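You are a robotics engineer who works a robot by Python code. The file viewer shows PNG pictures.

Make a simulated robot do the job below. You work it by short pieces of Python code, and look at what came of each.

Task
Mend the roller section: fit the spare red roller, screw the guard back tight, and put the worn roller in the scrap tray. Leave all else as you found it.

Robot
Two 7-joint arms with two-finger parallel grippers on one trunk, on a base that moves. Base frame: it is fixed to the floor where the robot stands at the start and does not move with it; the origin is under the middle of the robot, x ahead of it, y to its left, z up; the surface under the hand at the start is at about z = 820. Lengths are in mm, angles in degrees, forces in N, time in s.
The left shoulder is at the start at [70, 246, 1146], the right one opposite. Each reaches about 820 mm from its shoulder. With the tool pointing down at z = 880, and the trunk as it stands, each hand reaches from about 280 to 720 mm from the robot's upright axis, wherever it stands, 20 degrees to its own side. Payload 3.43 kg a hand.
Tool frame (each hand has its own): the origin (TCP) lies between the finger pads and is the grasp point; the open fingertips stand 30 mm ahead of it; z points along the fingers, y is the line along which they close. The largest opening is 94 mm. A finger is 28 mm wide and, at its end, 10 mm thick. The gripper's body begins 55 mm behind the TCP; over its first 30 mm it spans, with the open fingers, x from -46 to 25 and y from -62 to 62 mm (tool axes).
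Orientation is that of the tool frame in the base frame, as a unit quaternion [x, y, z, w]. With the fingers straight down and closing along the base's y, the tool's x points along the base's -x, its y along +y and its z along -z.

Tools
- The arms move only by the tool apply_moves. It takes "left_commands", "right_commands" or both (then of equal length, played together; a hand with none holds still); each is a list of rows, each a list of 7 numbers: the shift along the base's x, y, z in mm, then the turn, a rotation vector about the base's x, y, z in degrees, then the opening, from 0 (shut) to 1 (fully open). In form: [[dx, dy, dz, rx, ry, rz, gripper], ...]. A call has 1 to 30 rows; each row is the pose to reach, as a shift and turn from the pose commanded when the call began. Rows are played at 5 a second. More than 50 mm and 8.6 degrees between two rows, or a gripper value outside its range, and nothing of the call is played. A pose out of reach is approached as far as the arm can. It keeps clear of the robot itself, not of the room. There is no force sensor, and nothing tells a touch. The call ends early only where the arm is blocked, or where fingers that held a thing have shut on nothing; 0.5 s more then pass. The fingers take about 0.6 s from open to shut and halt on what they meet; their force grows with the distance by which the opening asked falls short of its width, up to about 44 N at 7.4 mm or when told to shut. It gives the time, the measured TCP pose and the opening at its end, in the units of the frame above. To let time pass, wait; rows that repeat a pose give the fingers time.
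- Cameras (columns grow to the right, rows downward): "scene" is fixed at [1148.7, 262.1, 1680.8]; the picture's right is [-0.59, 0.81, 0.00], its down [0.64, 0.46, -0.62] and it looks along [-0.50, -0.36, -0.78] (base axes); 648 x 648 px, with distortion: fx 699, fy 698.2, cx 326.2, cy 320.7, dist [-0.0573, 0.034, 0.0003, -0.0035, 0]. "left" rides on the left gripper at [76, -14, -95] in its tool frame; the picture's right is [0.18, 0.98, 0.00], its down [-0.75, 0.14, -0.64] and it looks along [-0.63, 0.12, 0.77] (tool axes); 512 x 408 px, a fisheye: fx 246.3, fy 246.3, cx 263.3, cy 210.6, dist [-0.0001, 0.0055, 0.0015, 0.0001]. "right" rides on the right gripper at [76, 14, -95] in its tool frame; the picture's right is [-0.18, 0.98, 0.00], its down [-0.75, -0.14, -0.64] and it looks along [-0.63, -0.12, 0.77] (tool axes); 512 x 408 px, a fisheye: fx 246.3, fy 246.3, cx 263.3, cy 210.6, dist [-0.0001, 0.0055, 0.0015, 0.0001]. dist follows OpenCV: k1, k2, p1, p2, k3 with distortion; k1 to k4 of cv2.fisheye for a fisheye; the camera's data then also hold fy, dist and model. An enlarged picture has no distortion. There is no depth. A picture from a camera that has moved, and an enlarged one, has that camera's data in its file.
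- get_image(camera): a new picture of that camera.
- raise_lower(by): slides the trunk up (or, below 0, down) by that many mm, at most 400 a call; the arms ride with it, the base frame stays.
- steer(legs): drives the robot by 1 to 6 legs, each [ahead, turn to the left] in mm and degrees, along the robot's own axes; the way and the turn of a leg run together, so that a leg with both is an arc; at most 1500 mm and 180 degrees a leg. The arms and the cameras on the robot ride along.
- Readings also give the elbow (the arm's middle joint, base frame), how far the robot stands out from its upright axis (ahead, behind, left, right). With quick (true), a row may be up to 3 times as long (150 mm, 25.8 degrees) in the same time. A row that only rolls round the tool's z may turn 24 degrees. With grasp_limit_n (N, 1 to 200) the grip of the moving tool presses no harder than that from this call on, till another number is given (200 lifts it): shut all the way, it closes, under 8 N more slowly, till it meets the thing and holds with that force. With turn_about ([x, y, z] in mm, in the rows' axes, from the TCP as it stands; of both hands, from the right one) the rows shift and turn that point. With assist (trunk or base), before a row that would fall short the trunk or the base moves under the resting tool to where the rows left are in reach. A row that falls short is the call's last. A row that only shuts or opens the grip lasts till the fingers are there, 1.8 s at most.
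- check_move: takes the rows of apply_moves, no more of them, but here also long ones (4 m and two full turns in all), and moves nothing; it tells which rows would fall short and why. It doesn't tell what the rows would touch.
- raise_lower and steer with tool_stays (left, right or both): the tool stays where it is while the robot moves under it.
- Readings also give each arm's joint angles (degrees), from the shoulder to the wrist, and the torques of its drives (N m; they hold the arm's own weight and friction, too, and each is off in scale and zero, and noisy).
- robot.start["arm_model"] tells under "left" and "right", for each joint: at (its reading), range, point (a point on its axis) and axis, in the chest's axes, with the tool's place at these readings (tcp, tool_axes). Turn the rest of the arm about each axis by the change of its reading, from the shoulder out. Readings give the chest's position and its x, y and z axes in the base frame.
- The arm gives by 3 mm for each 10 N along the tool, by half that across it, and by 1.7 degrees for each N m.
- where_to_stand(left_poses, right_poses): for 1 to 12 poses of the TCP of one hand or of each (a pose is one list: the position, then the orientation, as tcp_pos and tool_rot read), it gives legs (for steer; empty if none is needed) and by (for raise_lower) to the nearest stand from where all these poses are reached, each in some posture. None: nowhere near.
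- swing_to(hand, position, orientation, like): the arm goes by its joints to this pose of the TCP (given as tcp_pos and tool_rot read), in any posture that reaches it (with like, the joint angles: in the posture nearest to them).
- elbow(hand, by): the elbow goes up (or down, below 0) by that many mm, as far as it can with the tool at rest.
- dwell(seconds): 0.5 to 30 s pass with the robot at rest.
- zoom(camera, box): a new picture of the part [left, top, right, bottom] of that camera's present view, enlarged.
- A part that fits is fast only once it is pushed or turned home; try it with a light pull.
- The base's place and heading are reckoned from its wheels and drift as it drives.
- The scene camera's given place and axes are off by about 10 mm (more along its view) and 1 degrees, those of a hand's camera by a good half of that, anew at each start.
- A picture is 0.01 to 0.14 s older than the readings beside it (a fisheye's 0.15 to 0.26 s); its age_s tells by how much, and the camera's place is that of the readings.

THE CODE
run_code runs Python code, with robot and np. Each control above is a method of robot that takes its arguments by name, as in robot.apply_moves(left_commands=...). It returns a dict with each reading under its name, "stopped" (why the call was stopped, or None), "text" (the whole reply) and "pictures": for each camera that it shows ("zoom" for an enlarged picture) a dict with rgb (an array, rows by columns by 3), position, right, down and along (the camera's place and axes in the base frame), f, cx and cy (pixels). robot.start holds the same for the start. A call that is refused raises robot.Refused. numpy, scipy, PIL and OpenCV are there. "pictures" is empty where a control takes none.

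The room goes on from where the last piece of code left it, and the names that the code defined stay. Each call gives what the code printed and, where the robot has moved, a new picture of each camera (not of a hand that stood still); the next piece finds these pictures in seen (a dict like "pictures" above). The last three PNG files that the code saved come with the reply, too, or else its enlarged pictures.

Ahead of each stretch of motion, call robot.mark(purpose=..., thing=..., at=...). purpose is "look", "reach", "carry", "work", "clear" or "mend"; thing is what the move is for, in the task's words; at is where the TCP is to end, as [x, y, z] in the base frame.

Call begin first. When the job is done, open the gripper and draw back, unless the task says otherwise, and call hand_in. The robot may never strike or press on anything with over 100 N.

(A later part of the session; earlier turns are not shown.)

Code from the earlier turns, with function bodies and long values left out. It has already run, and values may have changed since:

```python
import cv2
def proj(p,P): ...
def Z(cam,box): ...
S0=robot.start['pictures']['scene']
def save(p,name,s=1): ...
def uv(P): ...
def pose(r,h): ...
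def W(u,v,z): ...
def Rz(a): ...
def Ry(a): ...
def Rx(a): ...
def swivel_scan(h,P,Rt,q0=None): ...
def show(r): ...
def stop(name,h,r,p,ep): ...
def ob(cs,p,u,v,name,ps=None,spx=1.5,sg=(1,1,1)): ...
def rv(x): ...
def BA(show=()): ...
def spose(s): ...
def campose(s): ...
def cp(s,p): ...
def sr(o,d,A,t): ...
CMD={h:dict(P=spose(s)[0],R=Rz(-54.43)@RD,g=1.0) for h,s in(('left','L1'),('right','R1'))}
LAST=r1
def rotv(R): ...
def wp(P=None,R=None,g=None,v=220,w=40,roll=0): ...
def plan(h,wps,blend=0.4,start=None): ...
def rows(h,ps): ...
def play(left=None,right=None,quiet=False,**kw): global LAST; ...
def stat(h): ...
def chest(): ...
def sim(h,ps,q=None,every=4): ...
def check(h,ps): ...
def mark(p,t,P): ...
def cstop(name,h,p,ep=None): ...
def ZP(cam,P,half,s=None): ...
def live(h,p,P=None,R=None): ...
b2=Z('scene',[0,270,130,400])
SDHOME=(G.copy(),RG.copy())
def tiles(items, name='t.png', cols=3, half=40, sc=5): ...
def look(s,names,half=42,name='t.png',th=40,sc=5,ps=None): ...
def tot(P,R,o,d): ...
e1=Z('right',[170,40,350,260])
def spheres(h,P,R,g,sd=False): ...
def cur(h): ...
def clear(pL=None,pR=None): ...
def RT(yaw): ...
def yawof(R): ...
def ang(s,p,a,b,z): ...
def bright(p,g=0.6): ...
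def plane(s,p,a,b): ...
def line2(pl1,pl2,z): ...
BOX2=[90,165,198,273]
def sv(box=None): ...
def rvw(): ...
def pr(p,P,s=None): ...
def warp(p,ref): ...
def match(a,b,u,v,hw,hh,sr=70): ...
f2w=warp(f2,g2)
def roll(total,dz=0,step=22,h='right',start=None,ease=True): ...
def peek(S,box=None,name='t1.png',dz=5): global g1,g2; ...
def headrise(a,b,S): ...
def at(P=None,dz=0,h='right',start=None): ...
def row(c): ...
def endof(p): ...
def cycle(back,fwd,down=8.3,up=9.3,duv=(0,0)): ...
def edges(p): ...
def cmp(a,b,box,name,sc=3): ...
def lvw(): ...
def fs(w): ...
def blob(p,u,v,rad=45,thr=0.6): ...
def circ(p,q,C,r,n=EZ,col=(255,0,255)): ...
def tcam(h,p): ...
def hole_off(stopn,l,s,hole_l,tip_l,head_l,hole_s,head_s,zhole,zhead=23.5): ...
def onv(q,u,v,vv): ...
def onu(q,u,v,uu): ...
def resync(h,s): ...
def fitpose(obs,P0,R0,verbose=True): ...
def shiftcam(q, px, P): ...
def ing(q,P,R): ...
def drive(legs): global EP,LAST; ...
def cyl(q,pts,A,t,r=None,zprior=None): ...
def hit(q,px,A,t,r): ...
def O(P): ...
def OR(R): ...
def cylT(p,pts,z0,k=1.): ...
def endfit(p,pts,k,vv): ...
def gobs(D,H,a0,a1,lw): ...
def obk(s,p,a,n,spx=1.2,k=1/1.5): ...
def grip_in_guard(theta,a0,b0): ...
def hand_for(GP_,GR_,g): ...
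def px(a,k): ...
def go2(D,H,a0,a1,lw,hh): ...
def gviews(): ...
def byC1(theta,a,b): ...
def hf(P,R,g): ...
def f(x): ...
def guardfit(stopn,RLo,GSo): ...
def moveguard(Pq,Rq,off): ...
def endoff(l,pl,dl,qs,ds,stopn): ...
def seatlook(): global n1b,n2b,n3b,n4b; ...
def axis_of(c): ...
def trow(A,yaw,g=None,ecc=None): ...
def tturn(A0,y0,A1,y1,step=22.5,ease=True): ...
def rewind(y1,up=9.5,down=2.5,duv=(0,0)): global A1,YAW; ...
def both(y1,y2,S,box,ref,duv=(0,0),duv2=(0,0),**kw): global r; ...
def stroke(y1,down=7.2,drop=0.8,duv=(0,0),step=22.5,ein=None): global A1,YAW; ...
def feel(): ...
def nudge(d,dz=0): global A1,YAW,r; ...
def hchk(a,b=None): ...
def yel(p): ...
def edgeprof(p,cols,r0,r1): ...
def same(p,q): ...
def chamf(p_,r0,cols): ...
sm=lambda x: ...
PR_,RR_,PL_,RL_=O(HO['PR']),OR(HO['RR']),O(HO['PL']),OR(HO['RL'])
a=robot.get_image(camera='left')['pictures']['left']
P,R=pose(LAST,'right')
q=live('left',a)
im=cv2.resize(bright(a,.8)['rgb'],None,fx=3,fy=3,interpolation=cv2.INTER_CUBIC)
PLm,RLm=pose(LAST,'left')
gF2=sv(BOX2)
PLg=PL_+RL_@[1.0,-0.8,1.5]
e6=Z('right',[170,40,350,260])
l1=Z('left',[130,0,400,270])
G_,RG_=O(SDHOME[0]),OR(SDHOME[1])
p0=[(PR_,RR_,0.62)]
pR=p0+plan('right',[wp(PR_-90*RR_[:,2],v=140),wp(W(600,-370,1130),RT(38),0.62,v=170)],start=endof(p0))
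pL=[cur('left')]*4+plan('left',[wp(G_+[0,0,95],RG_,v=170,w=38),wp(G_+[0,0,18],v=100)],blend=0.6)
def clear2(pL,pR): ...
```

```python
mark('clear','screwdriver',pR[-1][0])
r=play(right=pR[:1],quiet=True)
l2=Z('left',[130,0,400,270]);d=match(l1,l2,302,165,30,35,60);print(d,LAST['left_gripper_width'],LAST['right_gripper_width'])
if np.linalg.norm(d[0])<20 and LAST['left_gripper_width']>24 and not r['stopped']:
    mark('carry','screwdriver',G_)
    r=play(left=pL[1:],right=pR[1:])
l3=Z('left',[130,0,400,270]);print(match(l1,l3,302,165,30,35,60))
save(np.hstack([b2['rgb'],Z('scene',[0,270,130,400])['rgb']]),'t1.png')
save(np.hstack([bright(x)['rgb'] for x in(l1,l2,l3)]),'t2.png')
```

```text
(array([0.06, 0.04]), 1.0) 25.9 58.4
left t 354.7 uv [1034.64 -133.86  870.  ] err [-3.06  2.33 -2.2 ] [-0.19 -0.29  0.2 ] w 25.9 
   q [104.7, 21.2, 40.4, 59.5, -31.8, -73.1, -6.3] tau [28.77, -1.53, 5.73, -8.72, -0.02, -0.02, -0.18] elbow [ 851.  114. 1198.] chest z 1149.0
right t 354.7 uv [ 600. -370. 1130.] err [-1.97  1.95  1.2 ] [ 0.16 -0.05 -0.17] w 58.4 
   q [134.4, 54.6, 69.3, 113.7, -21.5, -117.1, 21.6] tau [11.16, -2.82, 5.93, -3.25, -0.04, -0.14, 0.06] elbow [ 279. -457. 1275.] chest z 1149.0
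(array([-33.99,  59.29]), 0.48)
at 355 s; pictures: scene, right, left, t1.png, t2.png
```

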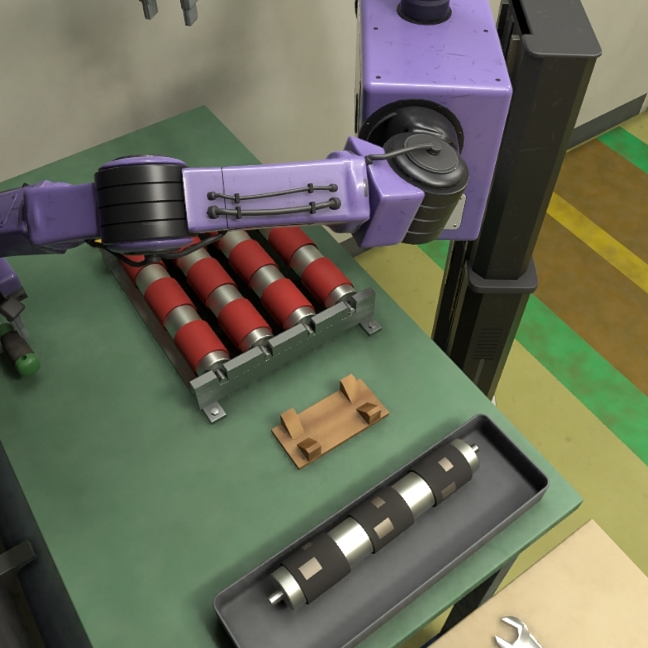

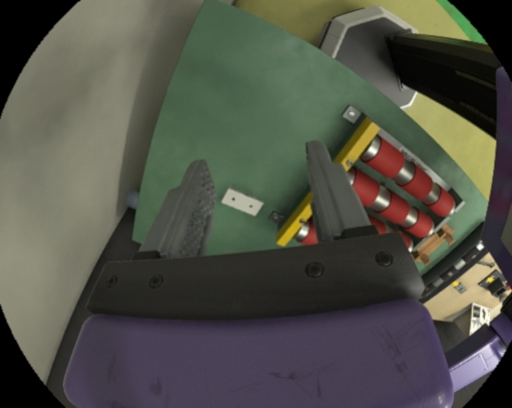

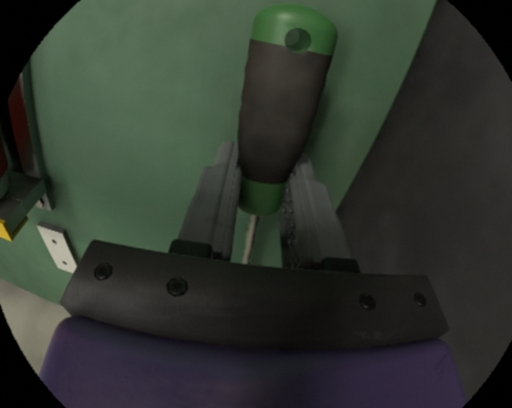

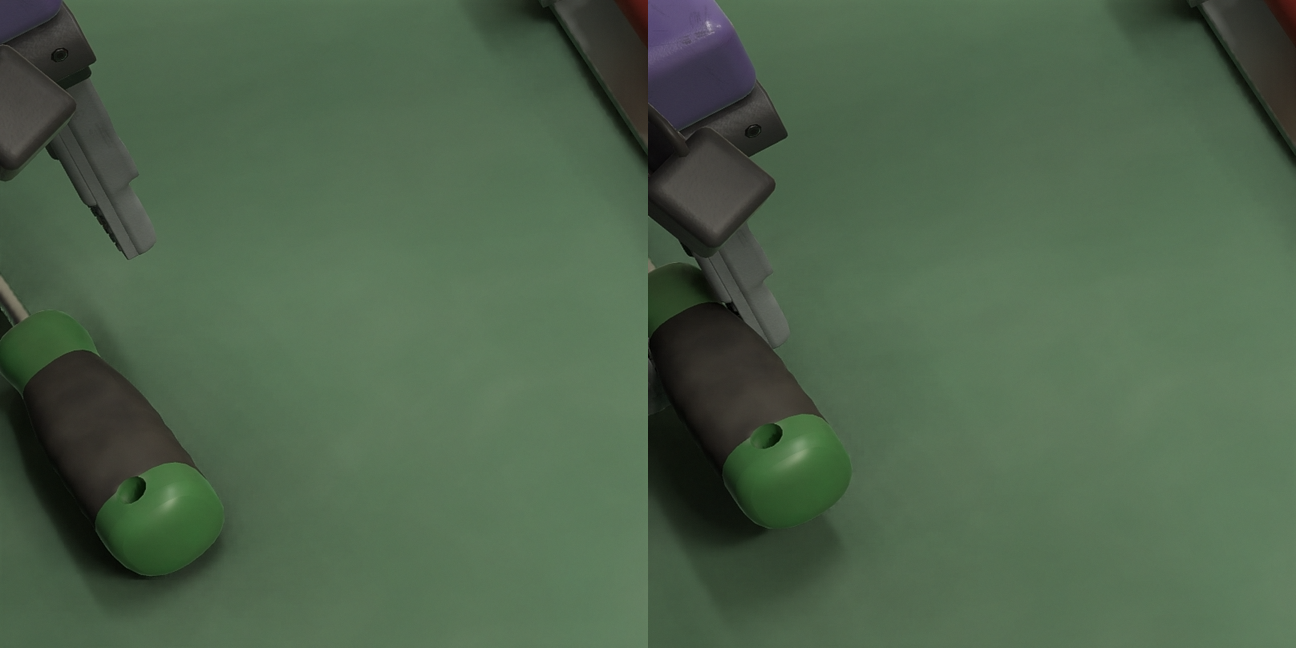

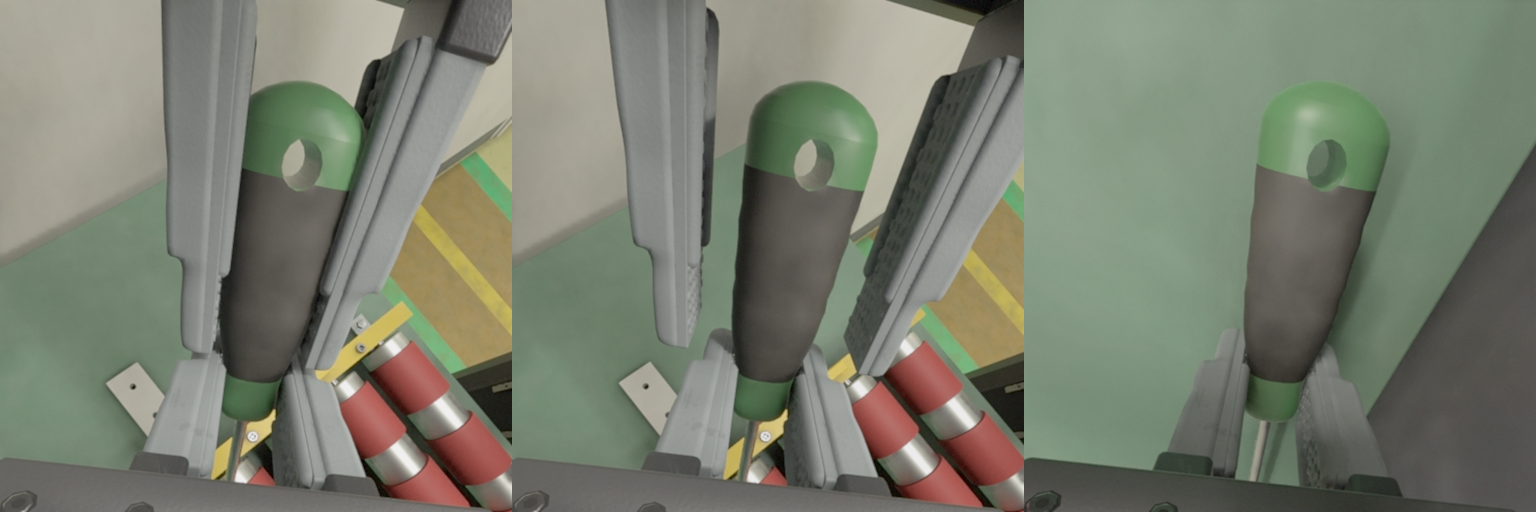

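```python
c=Z('scene',[0,270,130,400]);d=match(b2,c,165,520,62,58,70);k=pr(c,G_+W(0,60,-15+1))-pr(c,G_+W(0,60,-15));h=d[0]@k/(k@k);print(d,k,h,d[0]-h*k)
Pd=CMD['left']['P']-[0,0,float(np.clip(h,18,20.5))]
mark('carry','screwdriver',Pd)
r=play(left=plan('left',[wp(Pd,v=40)]))
c=Z('scene',[0,270,130,400]);print(match(b2,c,165,520,62,58,70))
save(np.hstack([b2['rgb'],c['rgb']]),'t1.png')
```

```text
(array([-18.74, -48.59]), 0.85) [-1.17 -1.93] 22.708293731014837 [ 7.84 -4.75]
left t 355.8 uv [1034.64 -133.86  849.5 ] err [-1.6   1.77  0.6 ] [-0.13 -0.19  0.2 ] w 25.9 
   q [102.2, 20.2, 40.1, 57.5, -32.0, -71.6, -7.4] tau [26.45, -2.46, 5.34, -8.25, 0.11, 0.17, -0.19] elbow [ 851.  109. 1185.] chest z 1149.0
(array([  1.73, -12.68]), 0.9)
at 356 s; pictures: scene, left, t1.png
```

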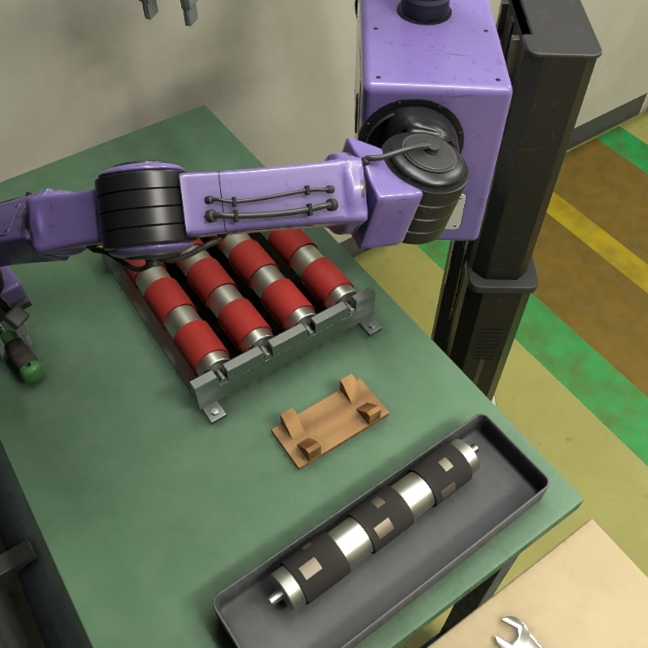

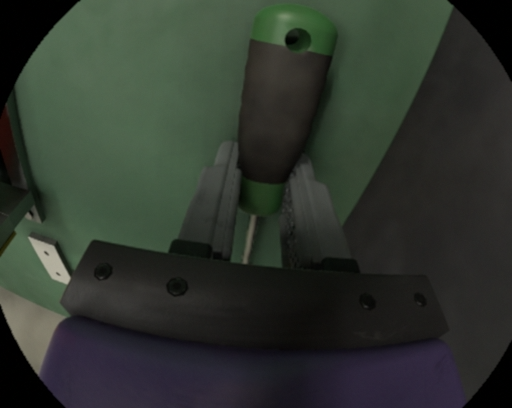

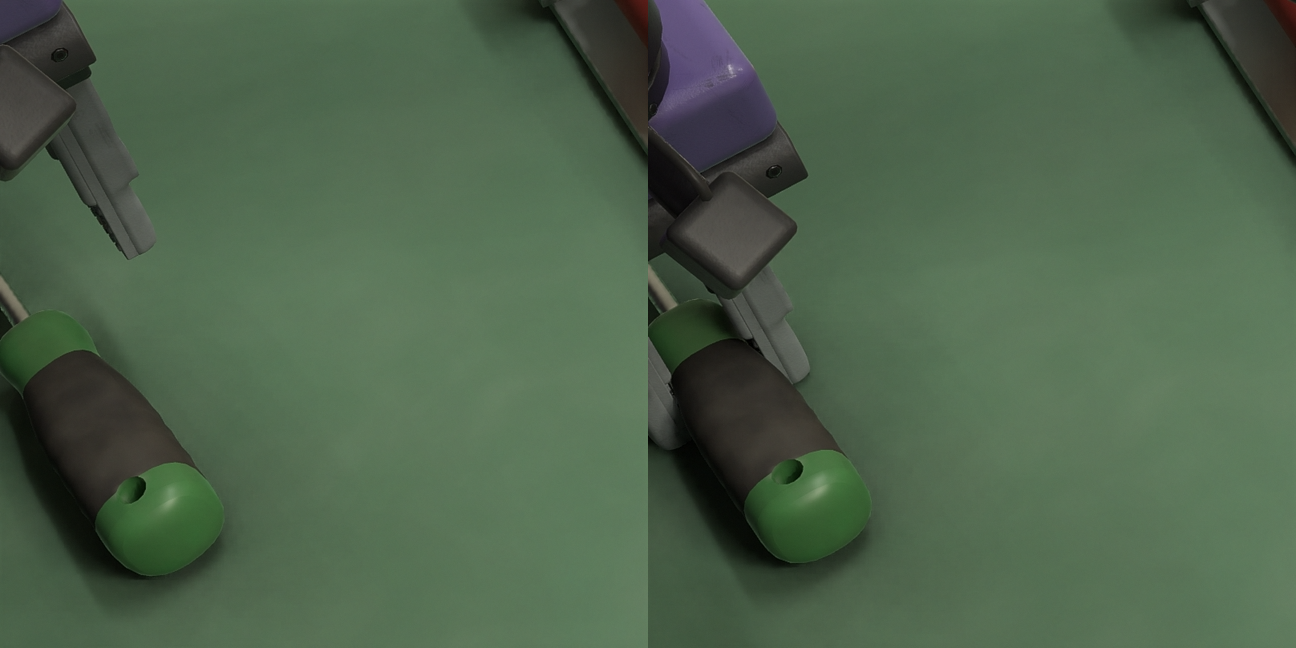

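```python
Pe=Pd+W(-25,0,215)
p0=[(Pd+[0,0,1],RG_,0.36),(Pd+[0,0,2],RG_,0.5),(Pd+[0,0,3],RG_,0.6)]
pL=p0+plan('left',[wp(Pd+[0,0,70],v=130),wp(Pe,v=200)],start=endof(p0))
sim('left',pL)
mark('clear','screwdriver',Pe)
r=play(left=pL)
c=Z('scene',[0,270,130,400]);print(match(b2,c,165,520,62,58,70))
save(np.hstack([b2['rgb'],c['rgb']]),'t1.png')
s=robot.get_image(camera='scene')['pictures']['scene']
save(np.hstack([S0['rgb'],s['rgb']]),'t2.png',1.2)
save(Z('scene',[60,130,400,470]),'t3.png',1.8)
```

```text
0 [102.  20.  40.  57. -32. -72.  -8.] 0.0 elbow [ 852.  108. 1185.] wrist [1035. -134. 1041.]
4 [105.  21.  40.  59. -31. -74.  -7.] 0.0 elbow [ 851.  113. 1199.] wrist [1035. -134. 1065.]
8 [119.  23.  42.  65. -24. -87.   0.] 0.0 elbow [ 838.  136. 1264.] wrist [1021. -134. 1186.]
11 [126.  23.  43.  66. -18. -96.   4.] 0.0 elbow [ 825.  144. 1293.] wrist [1010. -134. 1255.]
left t 358.8 uv [1009.64 -133.86 1064.5 ] err [-0.88  1.09 -0.2 ] [-0.06 -0.1   0.2 ] w 56.6 
   q [125.8, 23.7, 43.6, 66.1, -18.9, -95.9, 4.7] tau [26.72, -2.4, 6.4, -9.09, 0.13, -0.13, -0.21] elbow [ 825.  148. 1293.] chest z 1149.2
(array([-8.88, -4.05]), 0.99)
at 359 s; pictures: scene, left, t1.png, t2.png, t3.png
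```

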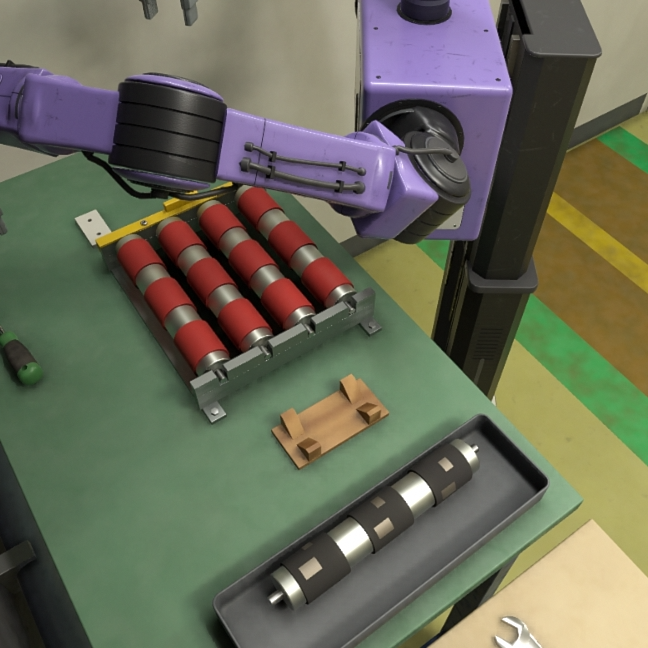

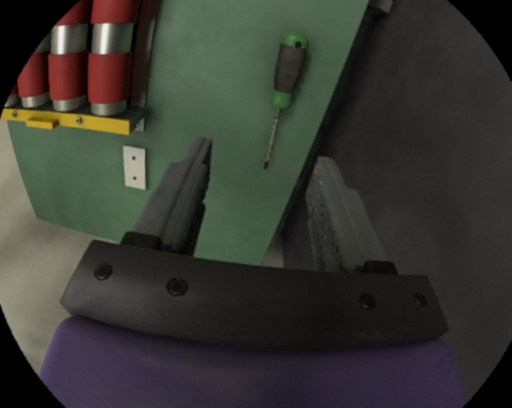

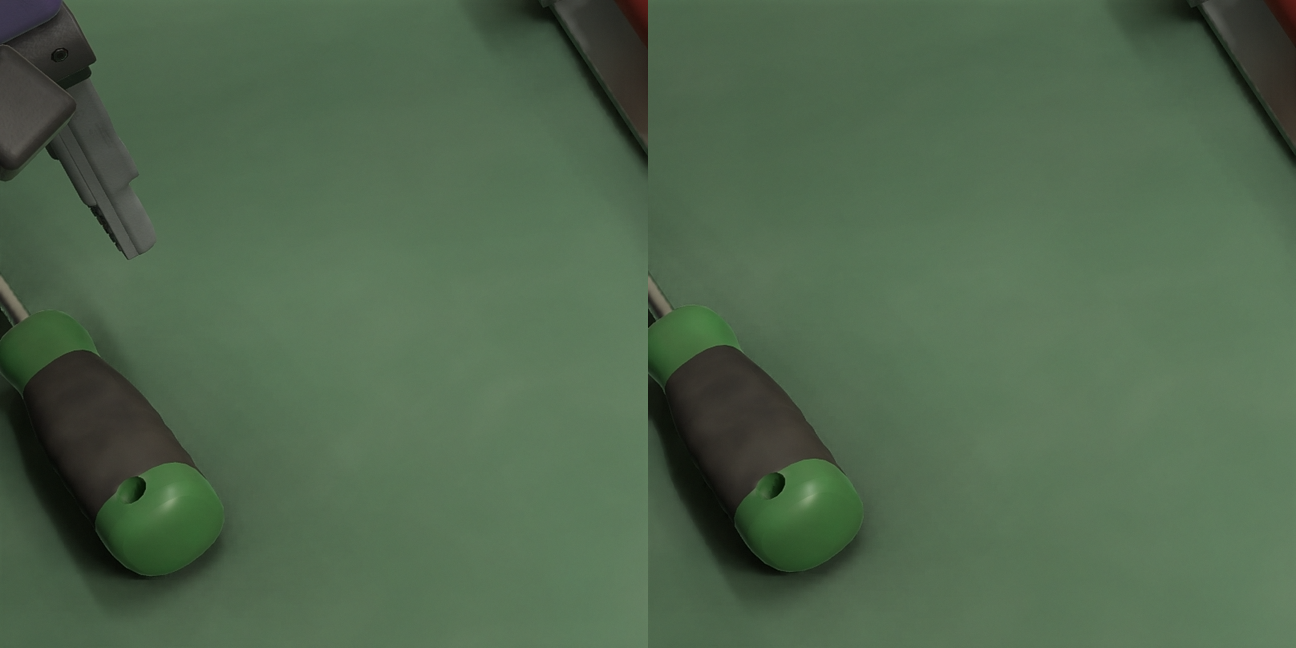

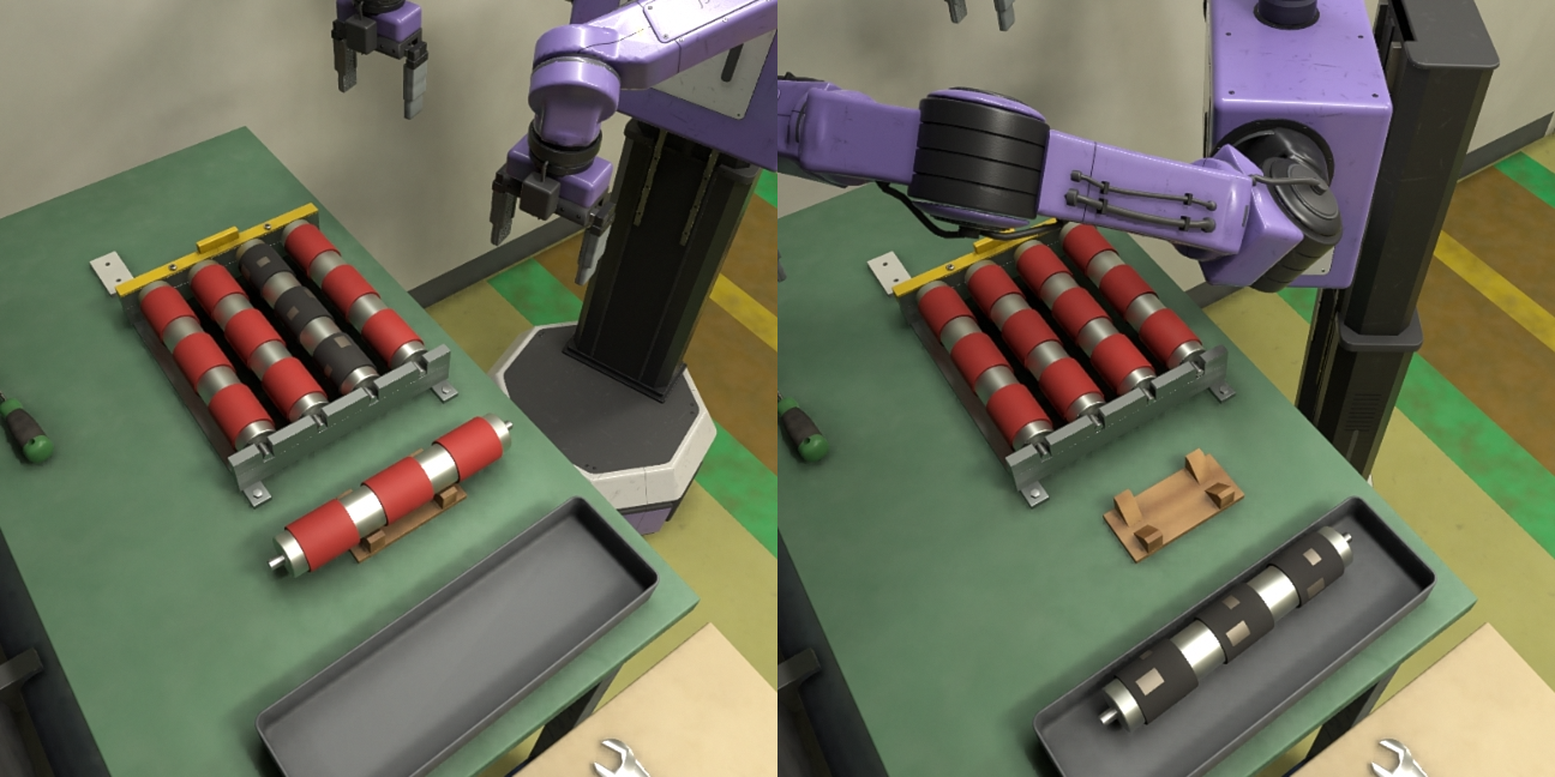

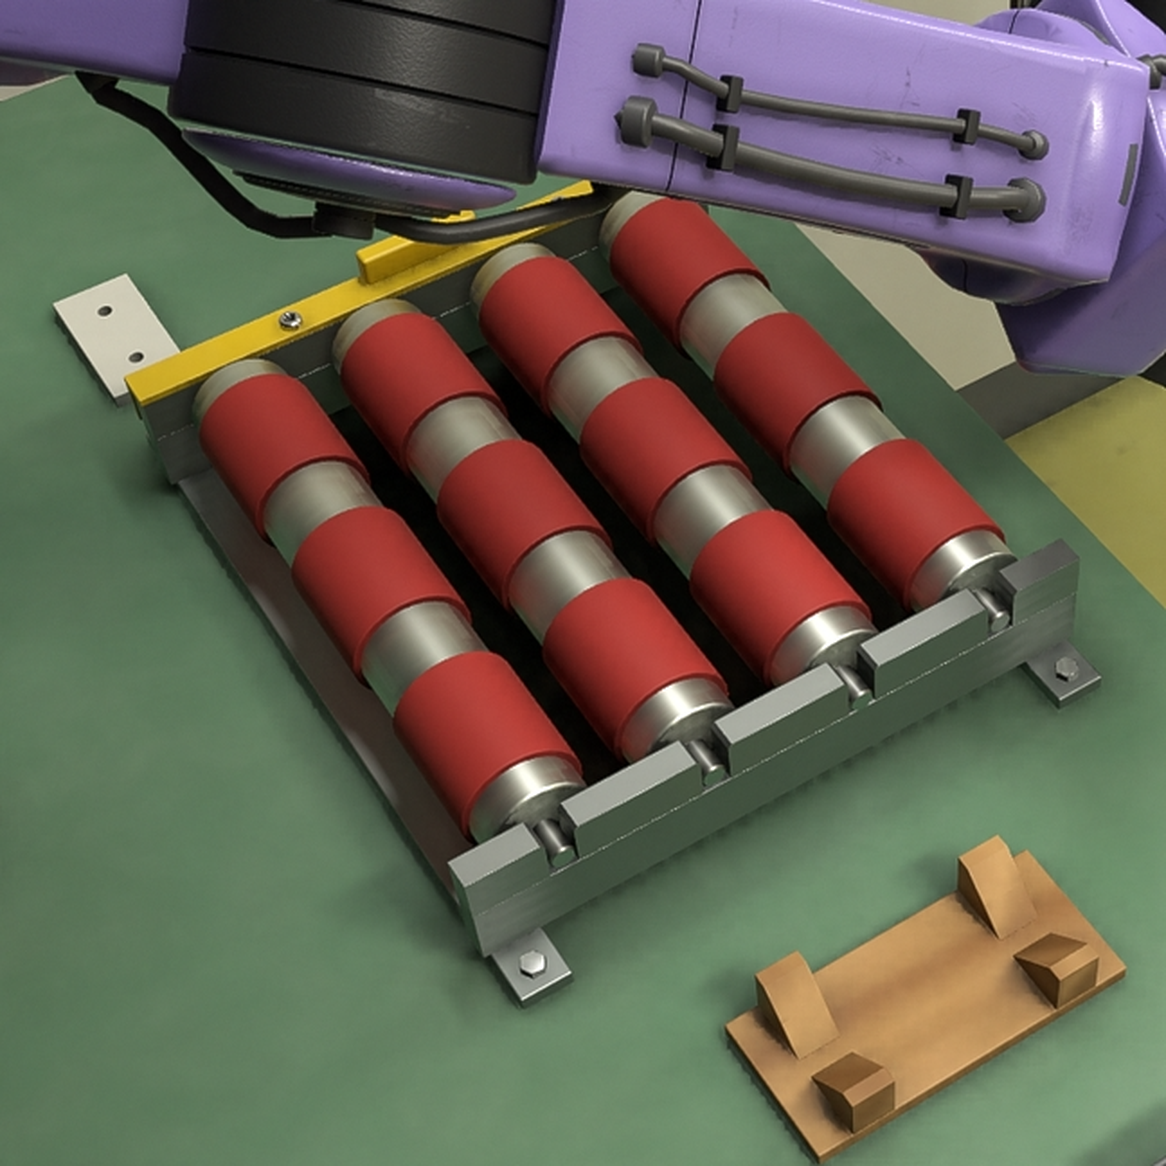

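```python
a=Z('left',[0,45,150,195]);b=Z('right',[325,115,415,205])
save(np.hstack([bright(a,.8)['rgb'],bright(b,.8)['rgb']]),'t1.png',1.5)
save(sv(BOX2),'t2.png')
```

```text
at 359 s; pictures: t1.png, t2.png
```

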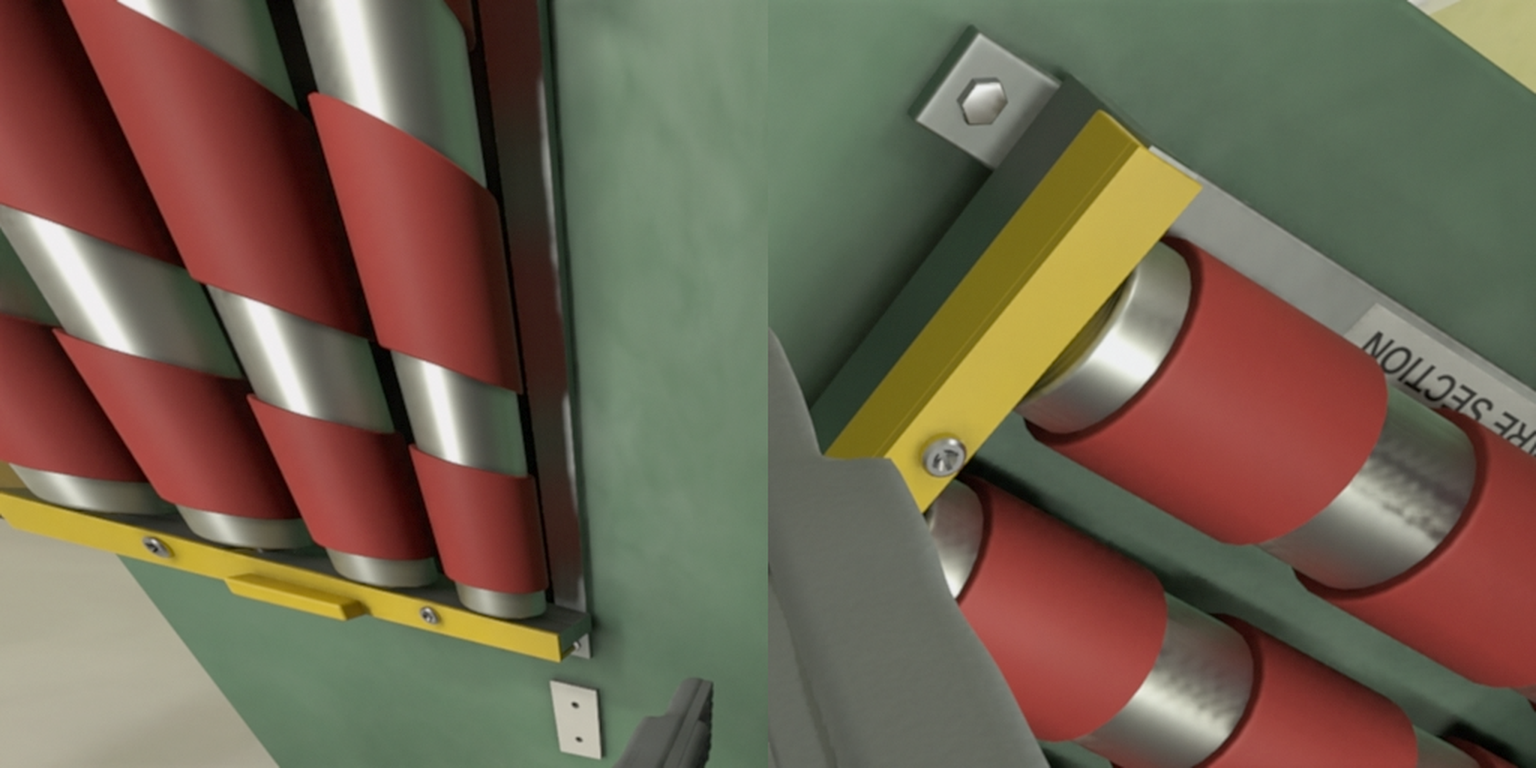

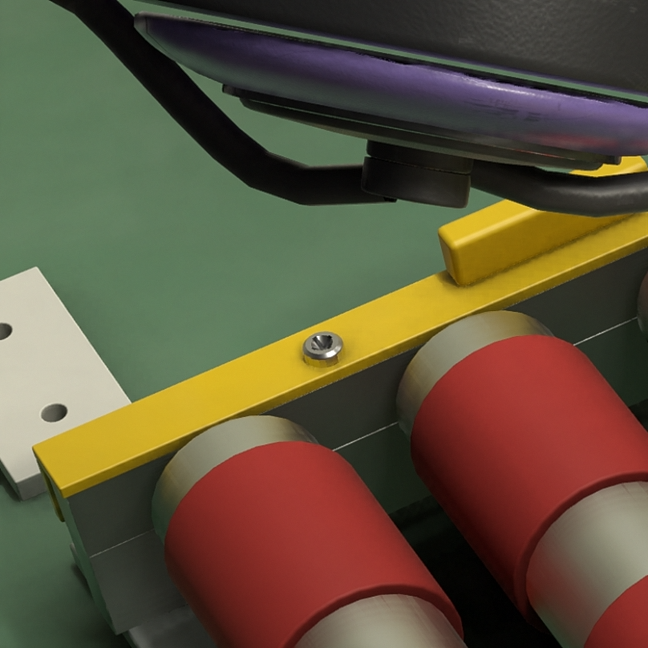

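Request:
hand_in()

```text
Handed in.
```

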